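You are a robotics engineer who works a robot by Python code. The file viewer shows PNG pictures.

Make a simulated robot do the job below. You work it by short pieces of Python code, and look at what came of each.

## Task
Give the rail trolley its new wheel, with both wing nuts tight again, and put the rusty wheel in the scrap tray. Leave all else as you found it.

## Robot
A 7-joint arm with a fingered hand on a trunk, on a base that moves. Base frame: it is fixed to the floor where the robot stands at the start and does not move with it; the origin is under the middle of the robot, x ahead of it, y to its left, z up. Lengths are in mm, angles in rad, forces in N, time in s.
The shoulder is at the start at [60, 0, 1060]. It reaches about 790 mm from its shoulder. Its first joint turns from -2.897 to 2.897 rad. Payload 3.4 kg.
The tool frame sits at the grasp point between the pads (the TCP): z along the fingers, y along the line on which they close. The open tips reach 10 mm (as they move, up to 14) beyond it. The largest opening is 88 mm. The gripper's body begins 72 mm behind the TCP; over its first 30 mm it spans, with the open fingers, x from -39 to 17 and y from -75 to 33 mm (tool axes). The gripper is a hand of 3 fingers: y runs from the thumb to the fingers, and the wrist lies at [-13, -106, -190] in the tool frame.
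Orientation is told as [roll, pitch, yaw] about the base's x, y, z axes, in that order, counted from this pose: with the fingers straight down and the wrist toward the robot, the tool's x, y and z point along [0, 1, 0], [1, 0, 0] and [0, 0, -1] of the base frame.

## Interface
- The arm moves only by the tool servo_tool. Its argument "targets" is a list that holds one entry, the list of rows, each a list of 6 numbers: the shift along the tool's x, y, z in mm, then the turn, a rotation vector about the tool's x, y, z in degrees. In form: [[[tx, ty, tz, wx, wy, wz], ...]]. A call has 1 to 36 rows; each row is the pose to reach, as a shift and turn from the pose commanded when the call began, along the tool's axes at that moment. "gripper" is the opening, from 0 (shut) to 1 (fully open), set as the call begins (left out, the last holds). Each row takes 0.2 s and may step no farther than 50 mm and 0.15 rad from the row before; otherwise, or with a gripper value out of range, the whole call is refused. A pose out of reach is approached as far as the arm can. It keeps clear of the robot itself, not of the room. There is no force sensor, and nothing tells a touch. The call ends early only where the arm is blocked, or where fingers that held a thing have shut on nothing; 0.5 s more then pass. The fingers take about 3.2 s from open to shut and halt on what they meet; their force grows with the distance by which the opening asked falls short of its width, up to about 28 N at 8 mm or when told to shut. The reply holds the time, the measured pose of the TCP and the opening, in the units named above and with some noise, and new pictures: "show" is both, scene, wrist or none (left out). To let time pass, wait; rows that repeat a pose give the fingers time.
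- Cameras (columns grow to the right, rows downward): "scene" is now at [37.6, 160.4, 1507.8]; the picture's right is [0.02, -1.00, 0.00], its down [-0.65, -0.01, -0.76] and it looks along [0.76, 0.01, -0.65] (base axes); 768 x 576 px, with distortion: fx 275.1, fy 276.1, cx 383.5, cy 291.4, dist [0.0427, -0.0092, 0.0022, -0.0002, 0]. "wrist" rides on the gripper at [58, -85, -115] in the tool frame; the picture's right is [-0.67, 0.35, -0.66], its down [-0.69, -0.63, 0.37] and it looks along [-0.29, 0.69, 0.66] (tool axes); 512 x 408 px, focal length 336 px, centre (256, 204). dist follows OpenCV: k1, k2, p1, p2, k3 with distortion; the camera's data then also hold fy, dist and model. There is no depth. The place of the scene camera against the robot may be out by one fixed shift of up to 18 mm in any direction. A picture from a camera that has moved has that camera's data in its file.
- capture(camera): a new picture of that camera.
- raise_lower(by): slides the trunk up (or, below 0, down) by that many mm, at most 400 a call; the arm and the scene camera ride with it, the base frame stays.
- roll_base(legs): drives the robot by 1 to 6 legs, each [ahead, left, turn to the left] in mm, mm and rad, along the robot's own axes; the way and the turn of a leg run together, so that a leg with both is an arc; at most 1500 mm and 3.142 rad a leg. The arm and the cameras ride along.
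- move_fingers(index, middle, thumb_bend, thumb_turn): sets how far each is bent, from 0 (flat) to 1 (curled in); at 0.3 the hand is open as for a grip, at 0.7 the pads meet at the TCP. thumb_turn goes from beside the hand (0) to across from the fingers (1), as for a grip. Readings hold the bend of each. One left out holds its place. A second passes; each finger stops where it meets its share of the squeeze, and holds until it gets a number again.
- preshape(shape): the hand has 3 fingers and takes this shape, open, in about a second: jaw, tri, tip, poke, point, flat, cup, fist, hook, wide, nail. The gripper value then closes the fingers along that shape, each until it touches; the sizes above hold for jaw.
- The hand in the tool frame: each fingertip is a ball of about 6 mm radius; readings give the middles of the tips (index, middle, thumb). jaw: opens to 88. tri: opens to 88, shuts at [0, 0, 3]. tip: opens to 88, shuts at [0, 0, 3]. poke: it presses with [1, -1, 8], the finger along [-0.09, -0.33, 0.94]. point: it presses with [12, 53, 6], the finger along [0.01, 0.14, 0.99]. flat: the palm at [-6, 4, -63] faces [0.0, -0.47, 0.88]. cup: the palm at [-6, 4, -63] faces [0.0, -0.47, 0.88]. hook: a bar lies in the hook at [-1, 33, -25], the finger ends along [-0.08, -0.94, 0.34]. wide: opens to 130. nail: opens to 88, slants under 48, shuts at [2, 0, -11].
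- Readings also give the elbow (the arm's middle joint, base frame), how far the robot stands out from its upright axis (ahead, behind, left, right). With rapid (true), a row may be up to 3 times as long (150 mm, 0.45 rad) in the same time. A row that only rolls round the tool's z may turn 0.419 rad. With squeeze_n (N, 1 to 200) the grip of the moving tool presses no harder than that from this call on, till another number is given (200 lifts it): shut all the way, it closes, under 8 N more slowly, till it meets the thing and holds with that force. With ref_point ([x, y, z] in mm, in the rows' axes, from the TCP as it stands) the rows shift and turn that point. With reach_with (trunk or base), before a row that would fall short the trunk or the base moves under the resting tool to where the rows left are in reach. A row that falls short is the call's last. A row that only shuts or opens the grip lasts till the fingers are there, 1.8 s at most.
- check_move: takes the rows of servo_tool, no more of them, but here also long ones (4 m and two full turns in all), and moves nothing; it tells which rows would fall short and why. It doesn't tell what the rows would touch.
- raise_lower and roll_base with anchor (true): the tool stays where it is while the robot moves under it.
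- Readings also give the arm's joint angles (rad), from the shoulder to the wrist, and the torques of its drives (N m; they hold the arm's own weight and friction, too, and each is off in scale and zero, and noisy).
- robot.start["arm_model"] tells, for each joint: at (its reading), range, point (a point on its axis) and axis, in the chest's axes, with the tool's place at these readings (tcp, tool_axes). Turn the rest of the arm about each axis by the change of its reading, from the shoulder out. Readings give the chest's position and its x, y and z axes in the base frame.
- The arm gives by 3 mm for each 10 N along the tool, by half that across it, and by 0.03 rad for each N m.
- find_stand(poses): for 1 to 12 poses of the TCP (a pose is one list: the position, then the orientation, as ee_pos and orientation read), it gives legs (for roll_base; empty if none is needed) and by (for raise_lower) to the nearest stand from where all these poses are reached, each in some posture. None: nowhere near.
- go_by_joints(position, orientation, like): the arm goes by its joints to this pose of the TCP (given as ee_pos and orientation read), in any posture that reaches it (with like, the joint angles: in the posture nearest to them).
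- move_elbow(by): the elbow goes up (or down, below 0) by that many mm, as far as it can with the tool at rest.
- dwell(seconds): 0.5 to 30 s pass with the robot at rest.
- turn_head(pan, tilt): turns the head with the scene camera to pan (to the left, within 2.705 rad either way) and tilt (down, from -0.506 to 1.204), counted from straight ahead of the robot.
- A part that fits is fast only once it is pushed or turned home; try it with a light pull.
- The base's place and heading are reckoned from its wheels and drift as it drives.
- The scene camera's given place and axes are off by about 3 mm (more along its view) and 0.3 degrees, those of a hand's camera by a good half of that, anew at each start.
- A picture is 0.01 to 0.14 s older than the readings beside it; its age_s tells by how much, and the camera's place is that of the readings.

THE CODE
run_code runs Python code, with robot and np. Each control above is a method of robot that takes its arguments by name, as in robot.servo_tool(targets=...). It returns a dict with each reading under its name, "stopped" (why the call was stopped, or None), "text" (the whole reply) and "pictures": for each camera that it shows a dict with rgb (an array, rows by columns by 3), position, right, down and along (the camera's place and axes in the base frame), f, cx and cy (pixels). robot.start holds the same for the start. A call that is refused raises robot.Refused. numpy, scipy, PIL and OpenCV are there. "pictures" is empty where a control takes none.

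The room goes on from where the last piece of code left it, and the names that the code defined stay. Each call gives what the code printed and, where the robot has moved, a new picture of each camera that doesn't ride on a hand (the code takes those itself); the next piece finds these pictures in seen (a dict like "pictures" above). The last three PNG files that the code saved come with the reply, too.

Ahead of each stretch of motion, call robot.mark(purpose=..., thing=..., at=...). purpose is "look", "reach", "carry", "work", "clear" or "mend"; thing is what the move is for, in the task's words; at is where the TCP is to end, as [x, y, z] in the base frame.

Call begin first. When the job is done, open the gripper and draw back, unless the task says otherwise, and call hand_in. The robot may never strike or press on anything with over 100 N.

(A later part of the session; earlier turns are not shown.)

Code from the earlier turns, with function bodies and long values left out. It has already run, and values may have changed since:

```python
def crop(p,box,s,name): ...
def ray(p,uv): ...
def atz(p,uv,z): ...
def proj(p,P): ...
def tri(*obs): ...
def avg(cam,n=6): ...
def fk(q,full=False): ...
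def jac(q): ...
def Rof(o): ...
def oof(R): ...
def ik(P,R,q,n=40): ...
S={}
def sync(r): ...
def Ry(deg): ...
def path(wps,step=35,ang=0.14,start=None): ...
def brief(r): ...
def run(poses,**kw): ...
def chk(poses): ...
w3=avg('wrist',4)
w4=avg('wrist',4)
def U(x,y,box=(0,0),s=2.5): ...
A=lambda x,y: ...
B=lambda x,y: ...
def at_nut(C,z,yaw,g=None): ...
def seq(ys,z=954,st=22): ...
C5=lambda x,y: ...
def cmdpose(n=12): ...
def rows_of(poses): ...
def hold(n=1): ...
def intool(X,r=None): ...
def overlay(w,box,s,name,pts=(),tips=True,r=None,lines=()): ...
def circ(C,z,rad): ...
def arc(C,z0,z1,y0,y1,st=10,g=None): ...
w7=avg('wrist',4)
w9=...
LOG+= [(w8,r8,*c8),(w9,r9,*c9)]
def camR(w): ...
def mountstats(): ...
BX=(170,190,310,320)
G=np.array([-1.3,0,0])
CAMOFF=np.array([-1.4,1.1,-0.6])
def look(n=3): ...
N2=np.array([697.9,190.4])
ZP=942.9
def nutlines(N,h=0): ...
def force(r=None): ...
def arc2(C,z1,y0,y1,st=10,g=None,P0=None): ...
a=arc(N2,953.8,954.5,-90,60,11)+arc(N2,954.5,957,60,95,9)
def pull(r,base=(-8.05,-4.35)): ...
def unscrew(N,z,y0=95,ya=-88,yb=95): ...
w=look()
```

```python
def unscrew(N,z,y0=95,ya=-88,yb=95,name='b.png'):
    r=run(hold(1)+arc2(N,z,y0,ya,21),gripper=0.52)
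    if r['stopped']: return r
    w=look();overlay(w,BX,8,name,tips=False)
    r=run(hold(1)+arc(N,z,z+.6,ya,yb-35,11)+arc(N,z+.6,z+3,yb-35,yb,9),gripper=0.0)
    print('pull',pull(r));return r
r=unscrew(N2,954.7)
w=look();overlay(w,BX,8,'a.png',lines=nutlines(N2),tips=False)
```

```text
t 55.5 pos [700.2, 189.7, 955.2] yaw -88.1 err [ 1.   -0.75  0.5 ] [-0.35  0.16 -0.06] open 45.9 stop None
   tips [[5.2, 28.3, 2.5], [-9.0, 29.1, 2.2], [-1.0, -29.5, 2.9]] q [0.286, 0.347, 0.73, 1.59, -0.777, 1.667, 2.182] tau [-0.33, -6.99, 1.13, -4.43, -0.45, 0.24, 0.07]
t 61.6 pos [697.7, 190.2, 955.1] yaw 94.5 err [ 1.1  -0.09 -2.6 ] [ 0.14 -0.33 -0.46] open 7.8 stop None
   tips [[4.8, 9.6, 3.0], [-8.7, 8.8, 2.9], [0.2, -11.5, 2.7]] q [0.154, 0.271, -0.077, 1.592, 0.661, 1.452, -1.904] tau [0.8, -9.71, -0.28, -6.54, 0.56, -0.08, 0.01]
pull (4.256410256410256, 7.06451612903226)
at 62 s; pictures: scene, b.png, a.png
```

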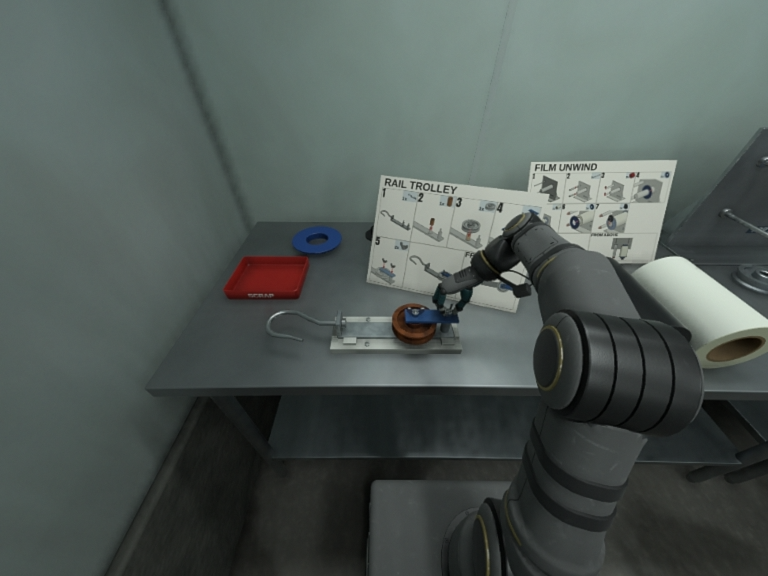

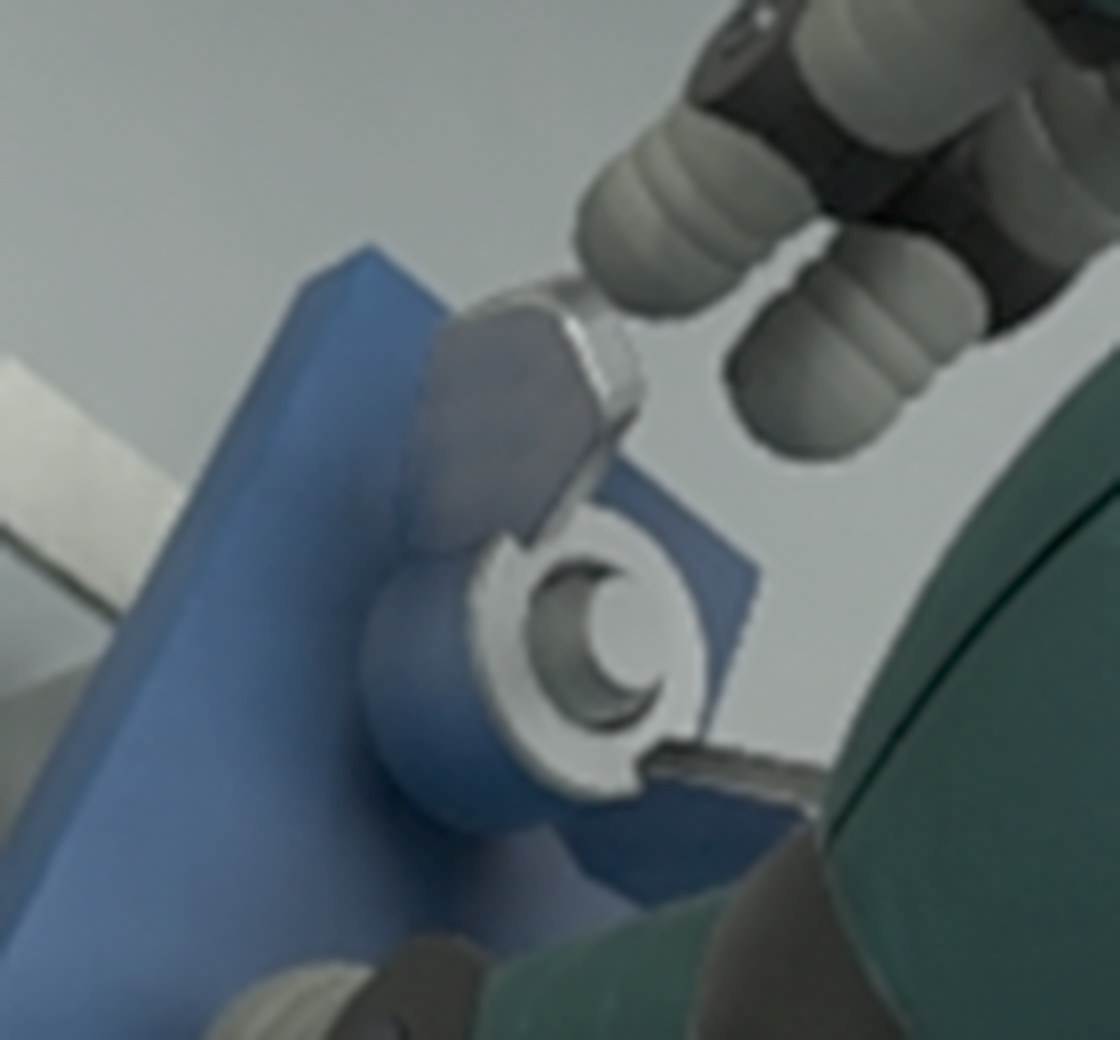

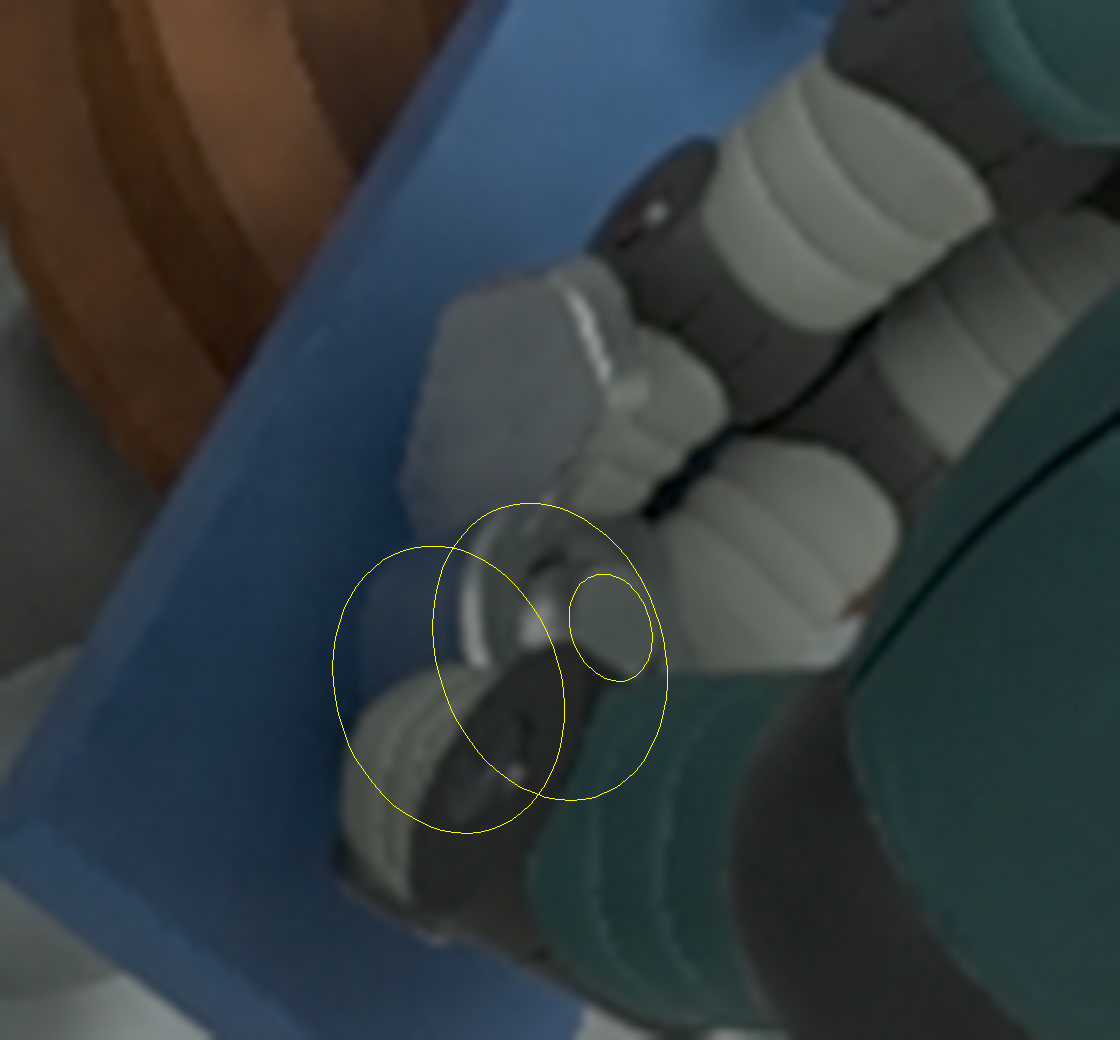

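```python
z=955.3;turns=2.2
for k in range(3):
    r=unscrew(N2,z);z+=0.6;turns+=.5
    if r['stopped'] or np.mean(pull(r))<2.5 or r['opening']<5: break
print(turns)
w=look();overlay(w,BX,8,'a.png',lines=nutlines(N2),tips=False)
```

```text
t 65.5 pos [699.0, 190.4, 956.1] yaw -88.2 err [-0.2  -0.05  0.8 ] [-0.23 -0.01 -0.18] open 44.3 stop None
   tips [[5.1, 28.3, 3.5], [-8.8, 28.8, 3.4], [-0.8, -28.6, 3.3]] q [0.325, 0.354, 0.78, 1.59, -0.791, 1.679, 2.19] tau [-0.36, -6.95, 1.2, -4.39, -0.41, 0.25, 0.08]
t 71.4 pos [695.7, 189.8, 956.2] yaw 94.8 err [-0.9  -0.49 -2.1 ] [-0.21 -0.25 -0.18] open 4.5 stop None
   tips [[5.9, 9.3, 4.5], [-8.9, 7.4, 2.9], [0.9, -12.4, 2.9]] q [0.175, 0.271, -0.049, 1.585, 0.649, 1.454, -1.897] tau [1.74, -9.21, -0.87, -6.13, 0.24, 0.09, -0.02]
pull (2.9743589743589745, 5.741935483870969)
2.7
at 71 s; pictures: scene, b.png, a.png
```

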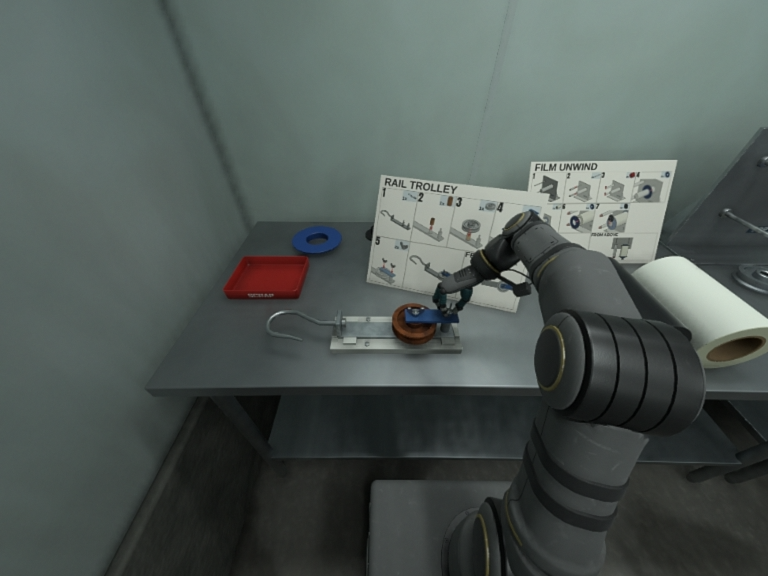

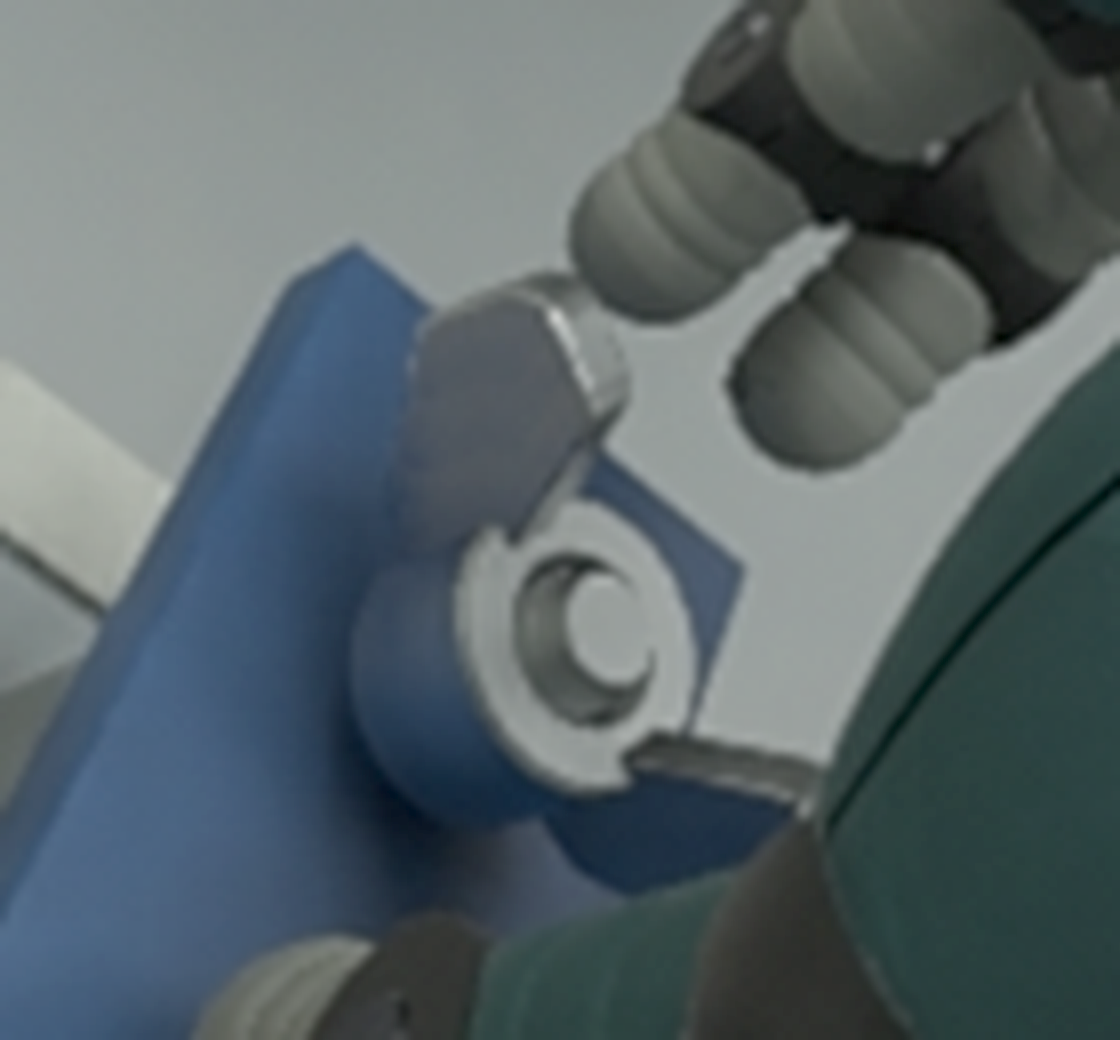

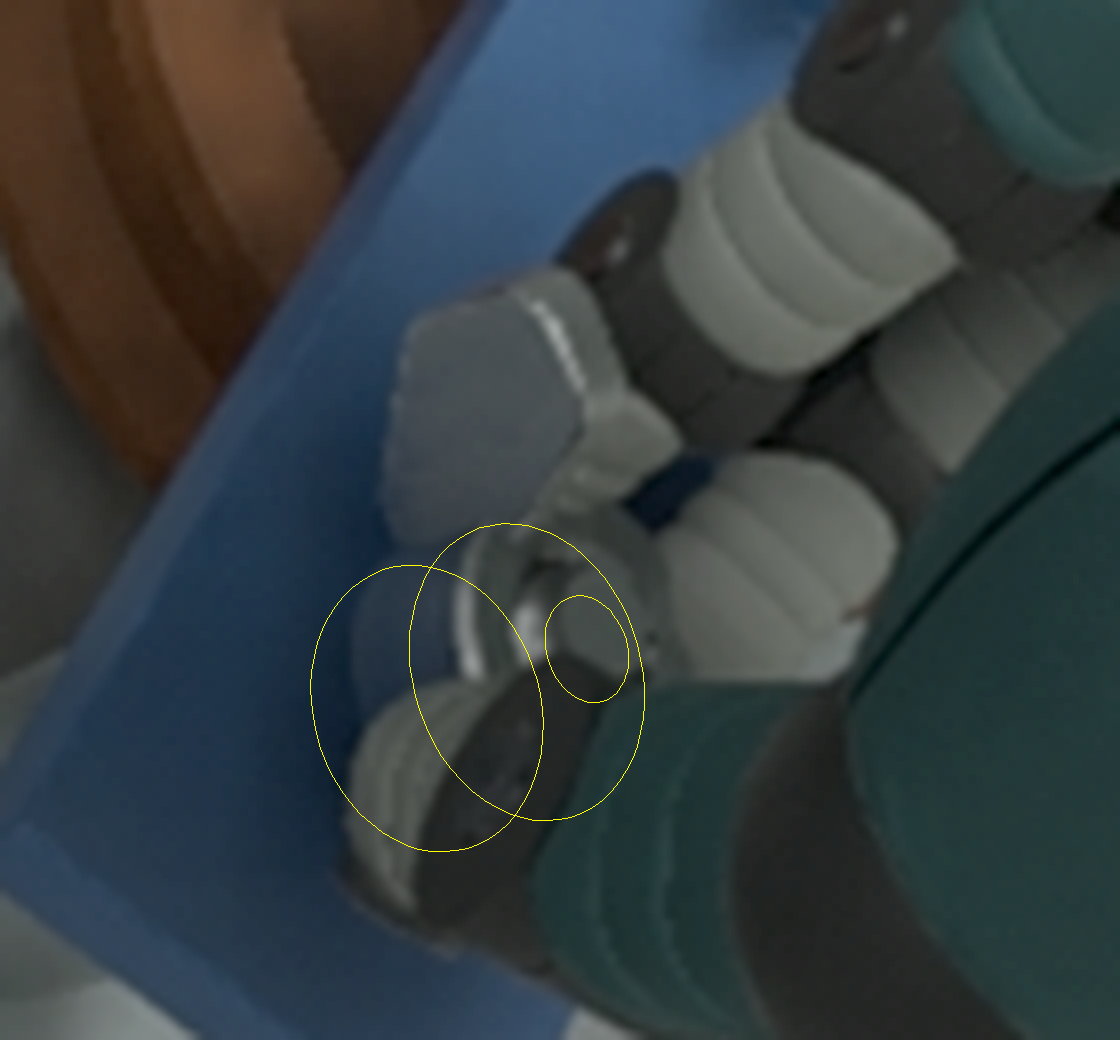

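```python
r=unscrew(N2,z);z+=0.6;turns+=.5
print(turns)
w=look();overlay(w,BX,8,'a.png',tips=False)
```

```text
t 75.3 pos [698.7, 191.3, 955.8] yaw -88.1 err [-0.5   0.85 -0.1 ] [-0.34 -0.01 -0.06] open 46.4 stop None
   tips [[5.8, 29.1, 2.7], [-10.3, 29.2, 2.9], [-0.4, -30.1, 3.2]] q [0.342, 0.363, 0.806, 1.59, -0.801, 1.686, 2.201] tau [-0.31, -6.91, 1.3, -4.34, -0.44, 0.26, 0.06]
t 81.3 pos [697.0, 190.9, 957.1] yaw 94.7 err [ 0.4   0.61 -1.8 ] [ 0.    0.   -0.35] open 5.5 stop None
   tips [[5.9, 9.4, 4.7], [-9.3, 8.7, 3.8], [-0.1, -12.1, 2.9]] q [0.201, 0.272, -0.019, 1.585, 0.644, 1.452, -1.888] tau [0.43, -9.47, 0.4, -6.01, 0.59, 0.45, 0.01]
pull (3.6410256410256405, 5.35483870967742)
3.2
at 81 s; pictures: scene, b.png, a.png
```

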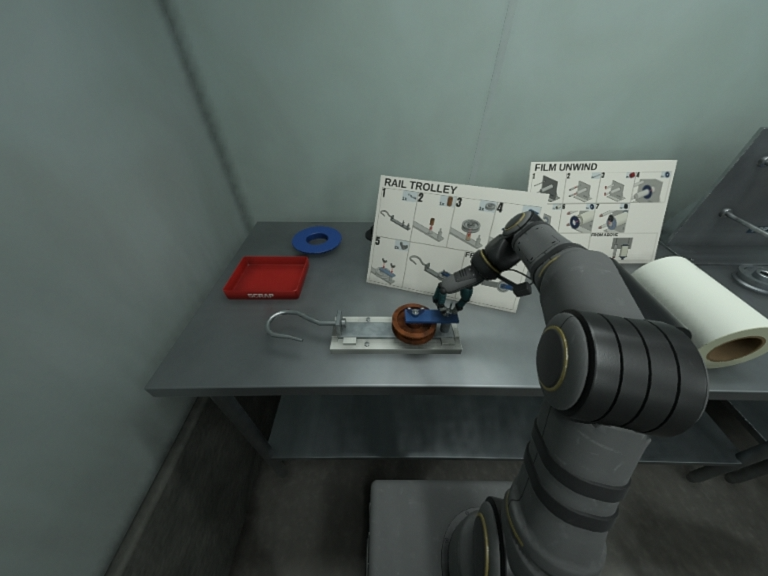

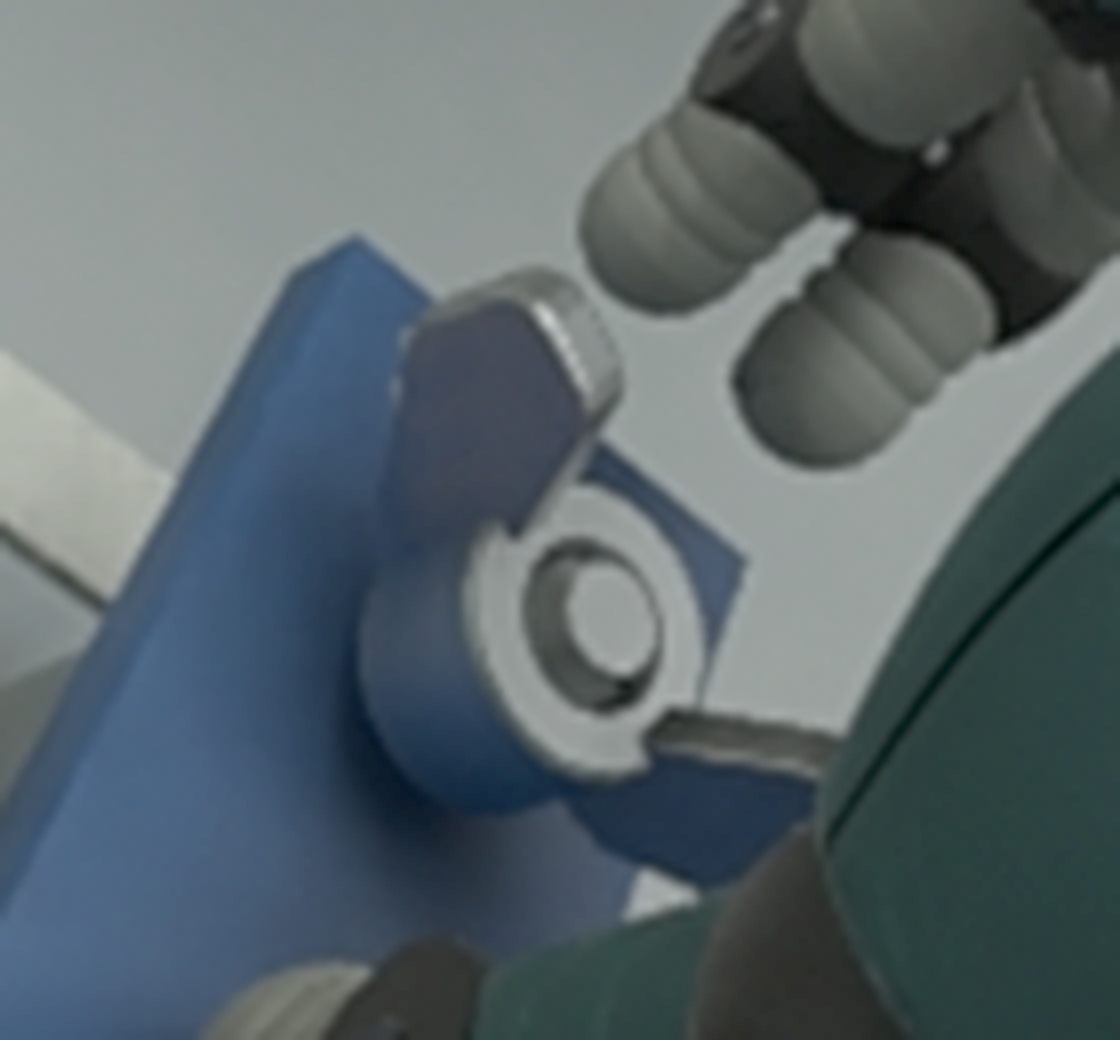

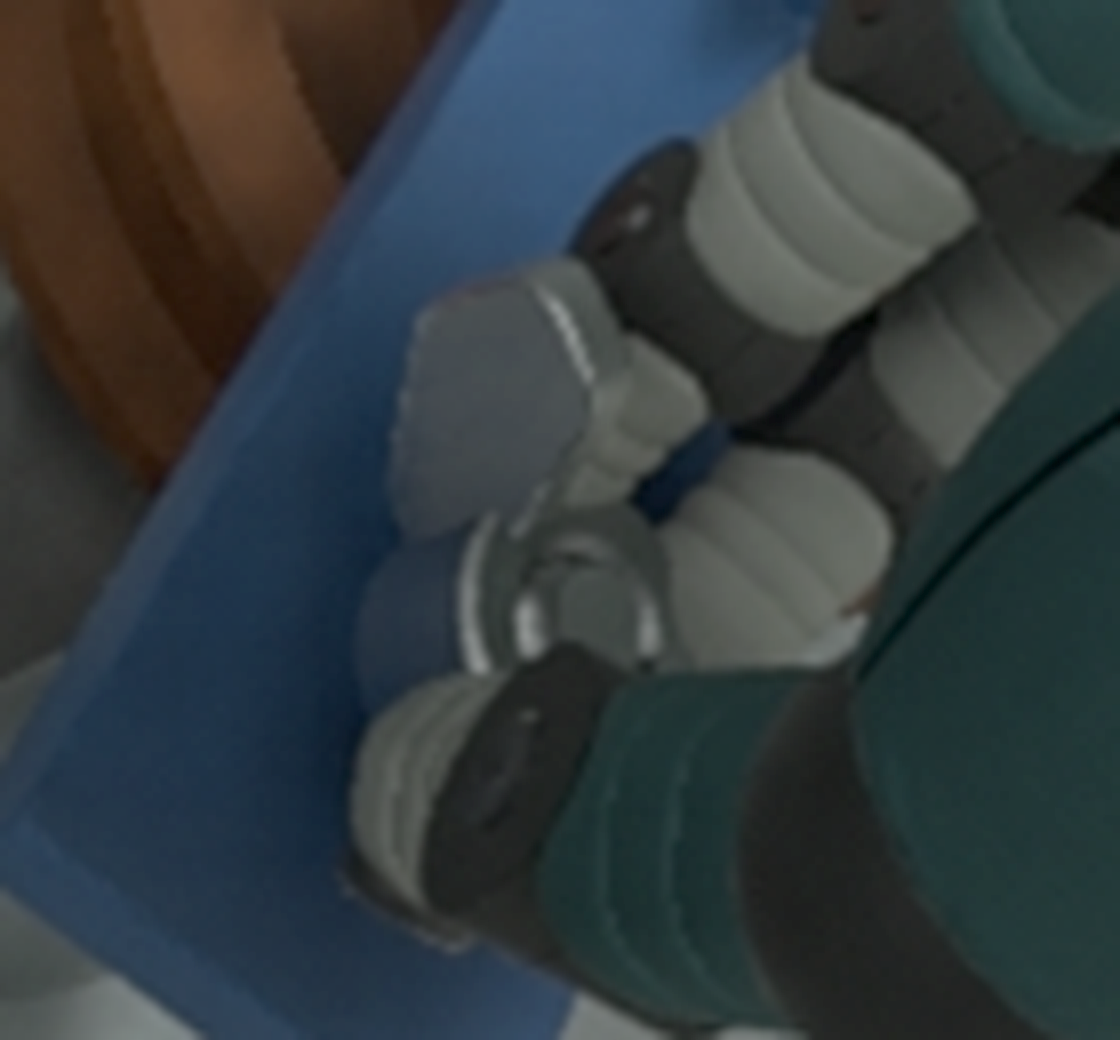

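```python
for k in range(2):
    r=unscrew(N2,z);z+=0.62;turns+=.5
    if r['stopped'] or np.mean(pull(r))<3: break
print(turns)
w=look();overlay(w,BX,8,'a.png',tips=False)
```

```text
t 85.3 pos [698.7, 189.2, 955.6] yaw -88.3 err [-0.5  -1.25 -0.9 ] [-0.06  0.06 -0.29] open 45.6 stop None
   tips [[5.2, 29.4, 2.7], [-9.0, 28.5, 2.3], [0.2, -29.7, 1.6]] q [0.377, 0.372, 0.848, 1.588, -0.812, 1.695, 2.206] tau [-0.33, -6.81, 1.43, -4.38, -0.32, 0.24, 0.06]
t 91.3 pos [696.3, 189.0, 956.8] yaw 94.7 err [-0.3  -1.29 -2.7 ] [-0.21 -0.25 -0.35] open 9.3 stop None
   tips [[4.1, 10.3, 3.6], [-9.4, 7.6, 3.7], [0.3, -12.1, 2.4]] q [0.241, 0.269, 0.03, 1.585, 0.63, 1.443, -1.88] tau [0.9, -9.32, -0.14, -6.06, 0.32, 0.23, -0.02]
pull (3.256410256410255, 5.516129032258064)
t 95.2 pos [698.5, 190.1, 957.3] yaw -88.0 err [-0.7  -0.35  0.18] [-0.23 -0.01 -0.01] open 44.3 stop None
   tips [[5.4, 28.4, 2.7], [-9.6, 28.0, 4.0], [0.2, -30.0, 1.5]] q [0.421, 0.387, 0.909, 1.59, -0.836, 1.71, 2.217] tau [-0.27, -6.73, 1.54, -4.37, -0.39, 0.26, 0.07]
t 101.2 pos [697.5, 191.0, 959.4] yaw 94.8 err [ 0.9   0.71 -0.72] [-0.17 -0.01 -0.23] open 7.5 stop None
   tips [[6.5, 9.8, 3.0], [-9.7, 7.5, 4.3], [-1.2, -11.9, 1.5]] q [0.255, 0.271, 0.045, 1.574, 0.625, 1.454, -1.873] tau [1.05, -7.79, -0.44, -4.72, -0.18, 0.32, 0.01]
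pull (-0.6666666666666684, 1.1935483870967745)
4.2
at 101 s; pictures: scene, b.png, a.png
```

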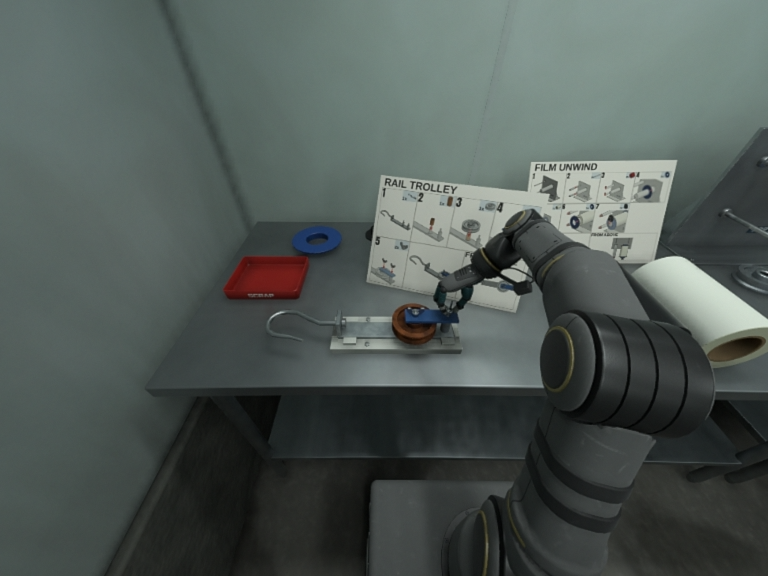

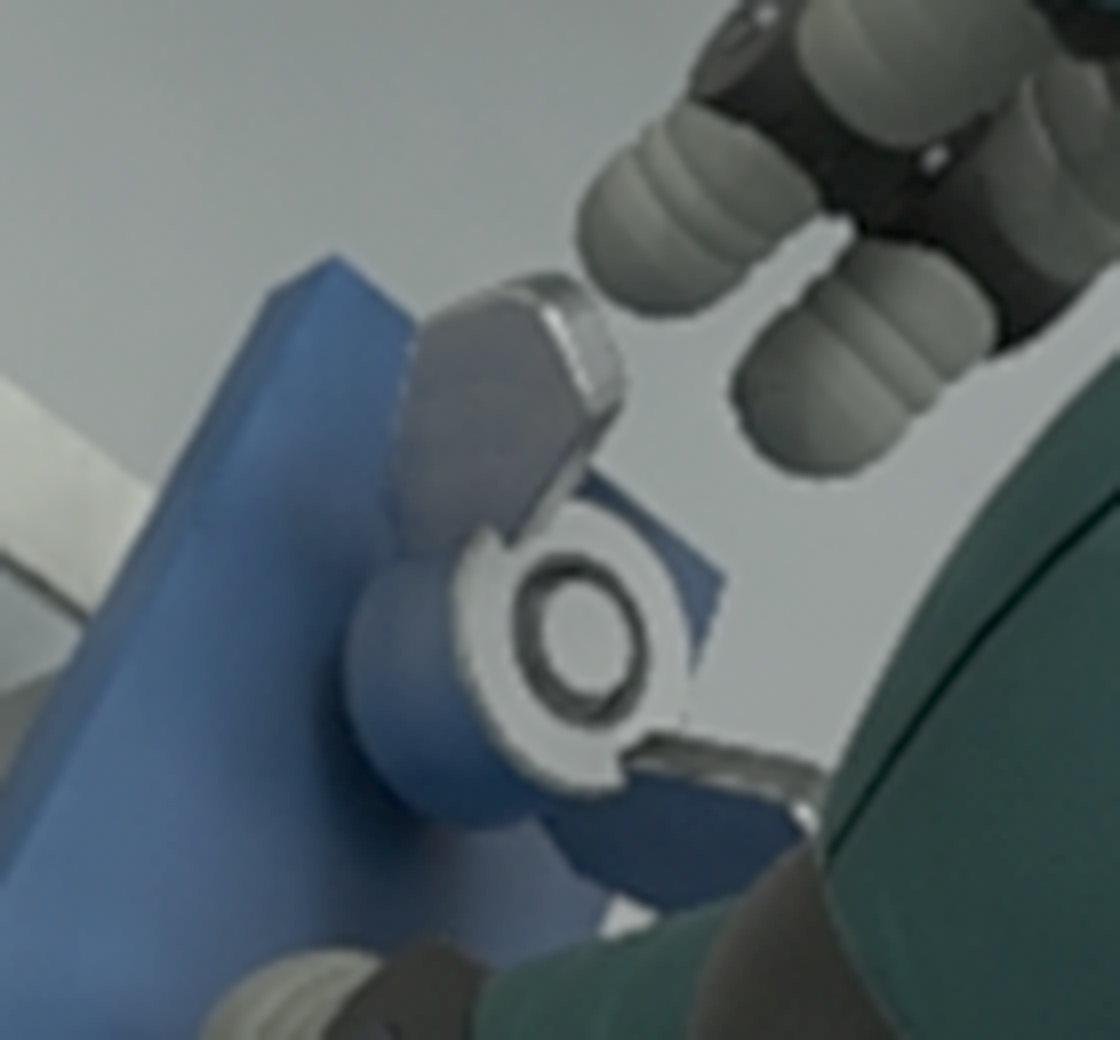

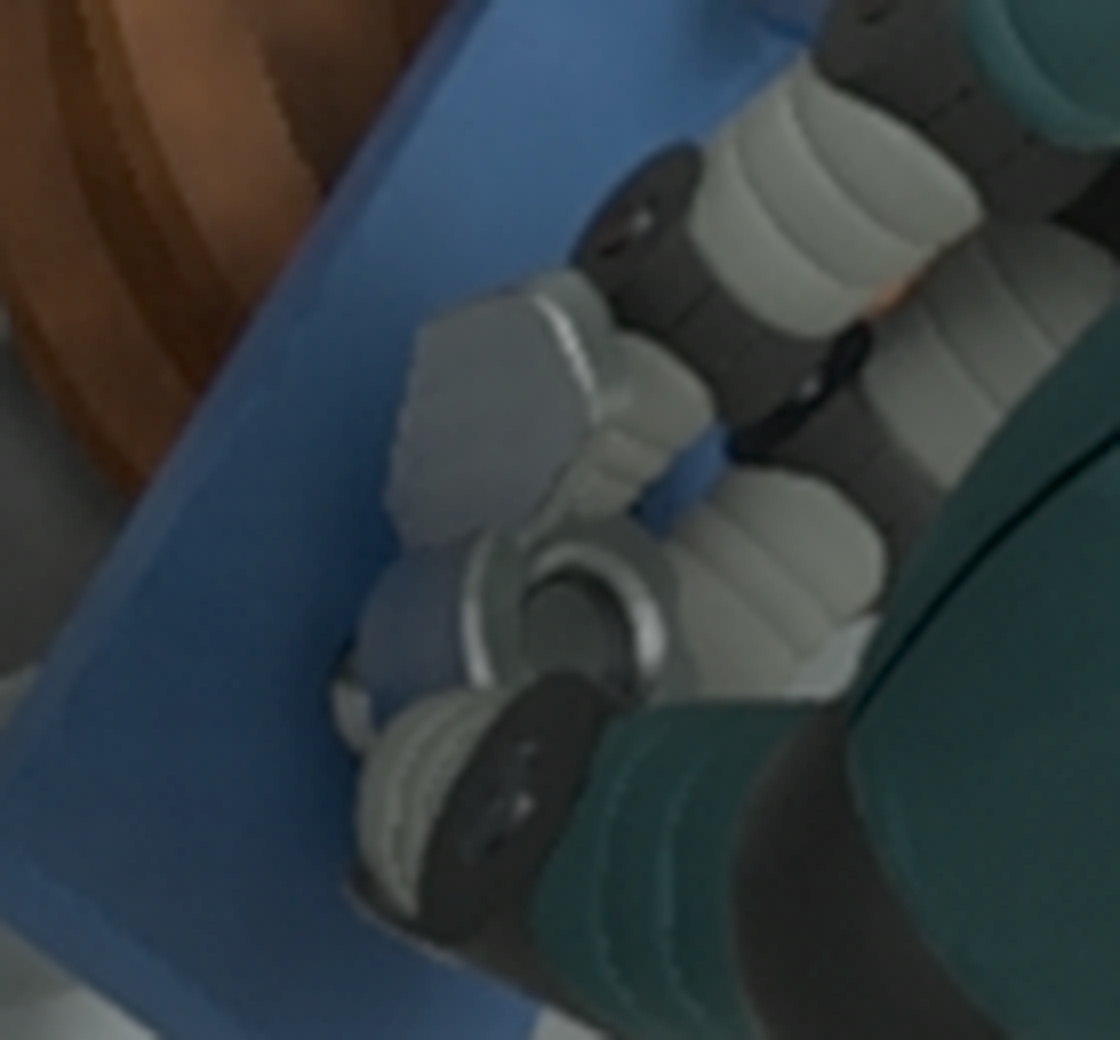

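```python
TH=np.radians(6.8);nv=np.array([np.cos(TH),np.sin(TH)]);tv=np.array([-np.sin(TH),np.cos(TH)])
NT=lambda n,t:n*nv+t*tv
print('N2 n,t',N2@nv,N2@tv)
# plate thickness and bench height
print(atz(w9,U(385,268,BX,8),943.5),[ (zz,(proj(w9,np.r_[atz(w9,U(385,268,BX,8),943.5)[:2],zz])[0]+.5-BX[:2])*8) for zz in (937.5,935.5)])
Xj=atz(w7,U(72,583,s=2),882.5);print(Xj,[(zz,(proj(w7,np.r_[Xj[:2],zz])[0]+.5)*2) for zz in (872,870,868)])
SA=NT(725,-50)
robot.mark(purpose='carry',thing='right wing nut',at=[*map(float,SA),879])
ps=path([(*at_nut(N2,978,95),5),(*at_nut(N2-25*tv,988,88),25),(*at_nut(N2-85*tv,975,55),25),(*at_nut(SA,900,15),25),(*at_nut(SA,885,15),8)])
r=run(ps)
w=look();overlay(w,(0,0,512,408),2.5,'a.png',tips=False)
```

```text
N2 n,t 715.5347436731099 106.42650326237764
[719.44 170.08 943.5 ] [(937.5, array([331.07, 298.62])), (935.5, array([313.63, 308.52]))]
[653.48 149.4  882.5 ] [(872, array([ 62.42, 590.97])), (870, array([ 60.68, 592.41])), (868, array([ 58.97, 593.83]))]
t 106.4 pos [725.9, 36.0, 883.8] yaw 14.8 err [ 0.42 -1.45 -1.2 ] [-0.43 -0.17 -0.16] open 7.0 stop None
   tips [[5.3, 9.4, 2.7], [-10.2, 7.4, 3.9], [-0.6, -12.8, 2.9]] q [0.372, 0.108, -0.136, 2.037, 0.742, 0.581, -1.194] tau [0.15, -7.01, 0.06, -4.3, 0.31, -0.23, 0.0]
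at 106 s; pictures: scene, a.png
```

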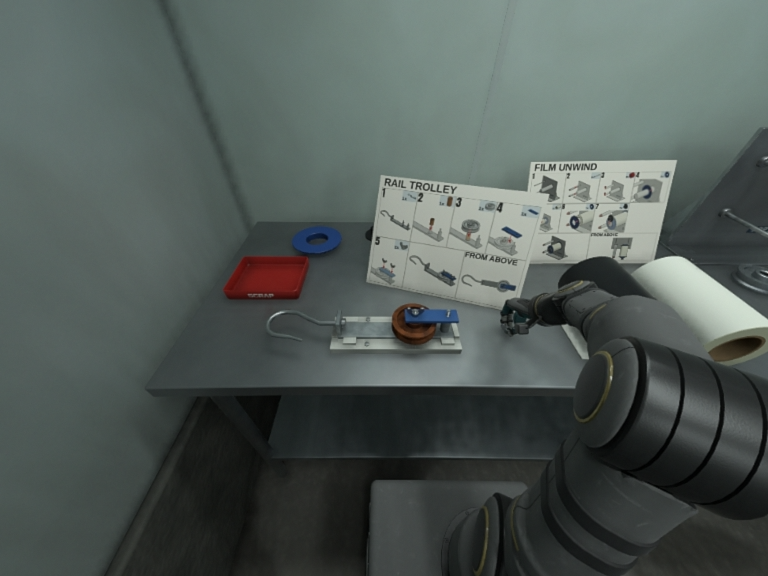

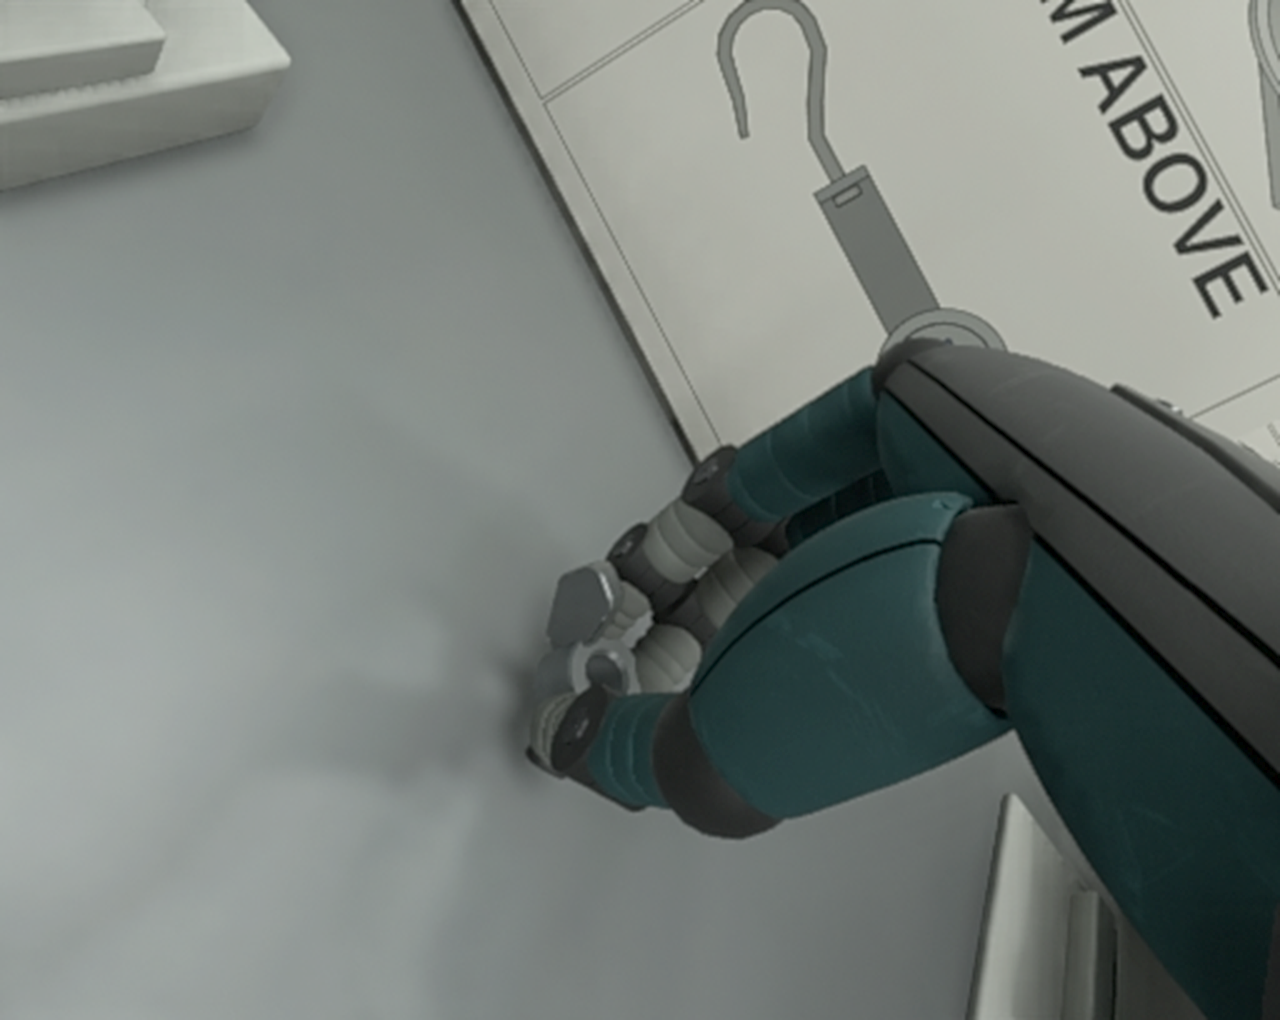

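```python
w3c=dict(w3);w3c['position']=w3['position']+CAMOFF
w4c=dict(w4);w4c['position']=w4['position']+CAMOFF
Xj,e=tri((w3c,A(1148,175)),(w4c,U(245,587)),(w,U(291,61)));print(Xj,e)
def height(w,uv,xy):
    o,v=ray(w,uv);s=((np.array(xy)[:2]-o[:2])@v[:2])/(v[:2]@v[:2]);return o[2]+s*v[2]
zb=height(w,U(255,127),Xj);print(zb)
tau0=np.array(r['joint torques'])
r=run(path([at_nut(SA,max(zb,867.5)+9.5,15)],step=3))
print(np.array(r['joint torques'])-tau0)
```

```text
[750.75 163.08 880.41] [1.0, 1.0, 0.2]
861.0639702170583
t 107.4 pos [724.3, 36.8, 876.8] yaw 14.8 err [-1.18 -0.65 -0.2 ] [-0.43 -0.17 -0.16] open 7.0 stop None
   tips [[5.3, 9.4, 2.7], [-10.2, 7.4, 3.9], [-0.6, -12.8, 2.9]] q [0.375, 0.12, -0.131, 2.051, 0.771, 0.562, -1.225] tau [0.36, -6.52, 0.16, -4.27, 0.31, -0.22, 0.0]
[0.21 0.49 0.1  0.03 0.   0.01 0.  ]
at 107 s; pictures: scene
```

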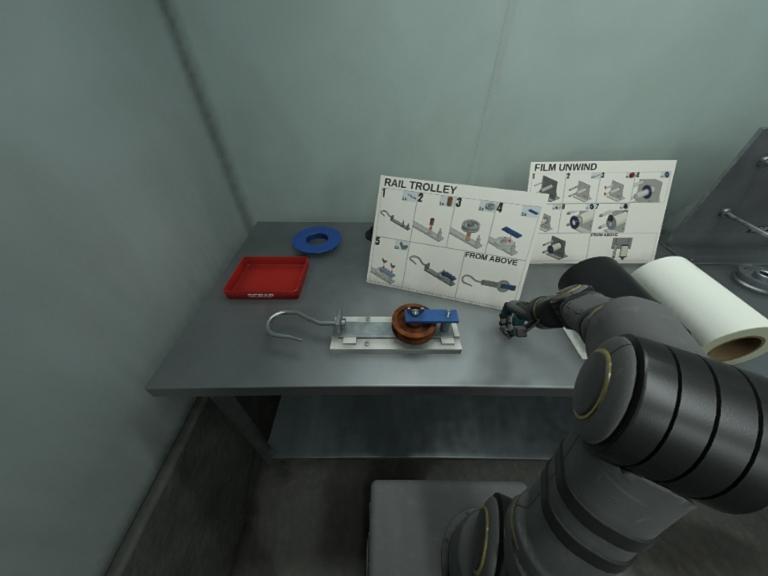

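```python
tau0=np.array(r['joint torques'])
r=run(path([at_nut(SA,870.3,15)],step=3))
print(np.array(r['joint torques'])-tau0)
w=look();overlay(w,BX,8,'a.png',tips=False)
```

```text
t 108.8 pos [725.1, 36.5, 869.5] yaw 14.8 err [-0.38 -0.95 -0.8 ] [-0.43 -0.17 -0.16] open 8.0 stop None
   tips [[5.3, 9.4, 2.7], [-10.2, 7.4, 3.9], [-0.5, -13.9, 1.7]] q [0.38, 0.134, -0.127, 2.056, 0.794, 0.55, -1.251] tau [0.15, -5.88, -0.08, -4.22, 0.24, -0.23, -0.02]
[-0.21  0.64 -0.24  0.05 -0.07 -0.01 -0.02]
at 109 s; pictures: scene, a.png
```

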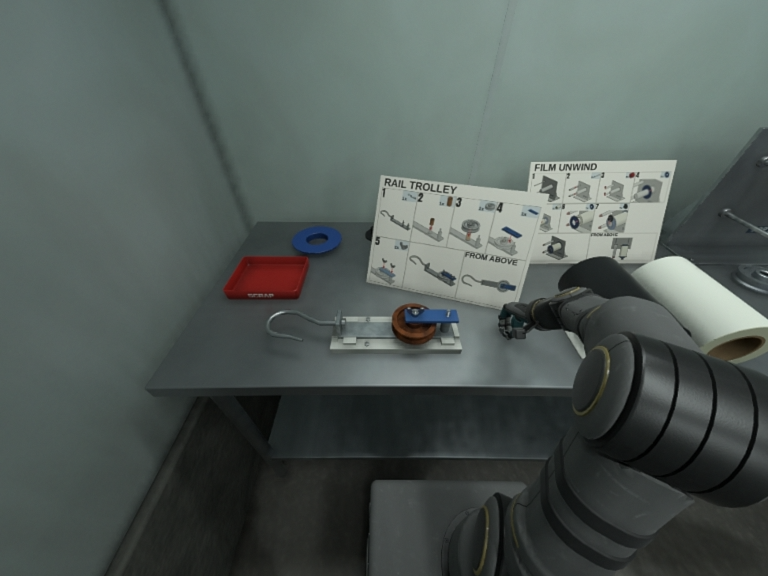

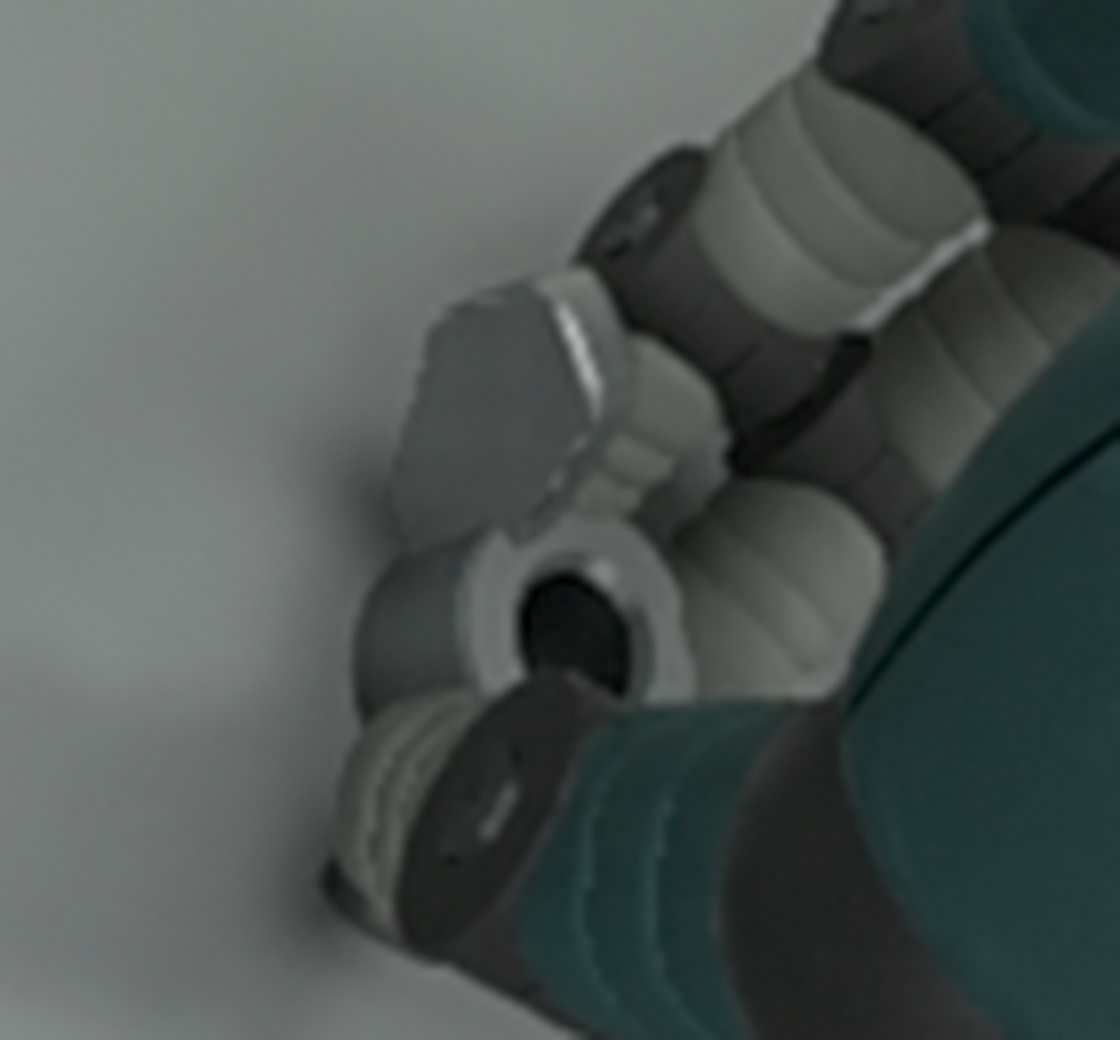

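```python
wA=w
robot.mark(purpose='clear',thing='right wing nut',at=[*map(float,SA),930])
r=run(hold(1)+path([(*at_nut(SA,895,15),9),(*at_nut(SA+10*tv,940,14),25)]),gripper=0.33)
wA2=look();overlay(wA2,(0,0,512,408),2.5,'a.png',tips=False)
robot.mark(purpose='reach',thing='left wing nut',at=[677,255,960])
r=robot.preshape(shape='poke');S['r']=r;brief(r)
print(cmdpose(10)[0],S['P'])
```

```text
t 111.6 pos [725.2, 47.0, 939.9] yaw 13.7 err [ 0.88 -0.39 -0.1 ] [-0.36 -0.21 -0.31] open 28.6 stop None
   tips [[5.0, 20.2, 2.7], [-8.4, 21.2, 2.6], [-0.1, -20.9, 3.2]] q [0.333, 0.007, -0.136, 1.965, 0.553, 0.684, -0.941] tau [0.03, -6.28, 0.12, -4.89, 0.16, -0.16, 0.07]
t 113.2 pos [725.1, 46.8, 940.0] yaw 13.7 err [ 0.78 -0.59  0.  ] [-0.36 -0.21 -0.31] open 0.0 stop None
   tips [[1.6, 1.0, 3.3], [-7.0, -2.3, -37.2], [11.8, 1.8, -30.7]] q [0.333, 0.007, -0.136, 1.965, 0.555, 0.684, -0.942] tau [0.12, -5.8, 0.05, -4.92, 0.17, -0.2, 0.04]
[723.16  46.74 940.01] [724.32  47.39 940.  ]
at 113 s; pictures: scene, a.png
```

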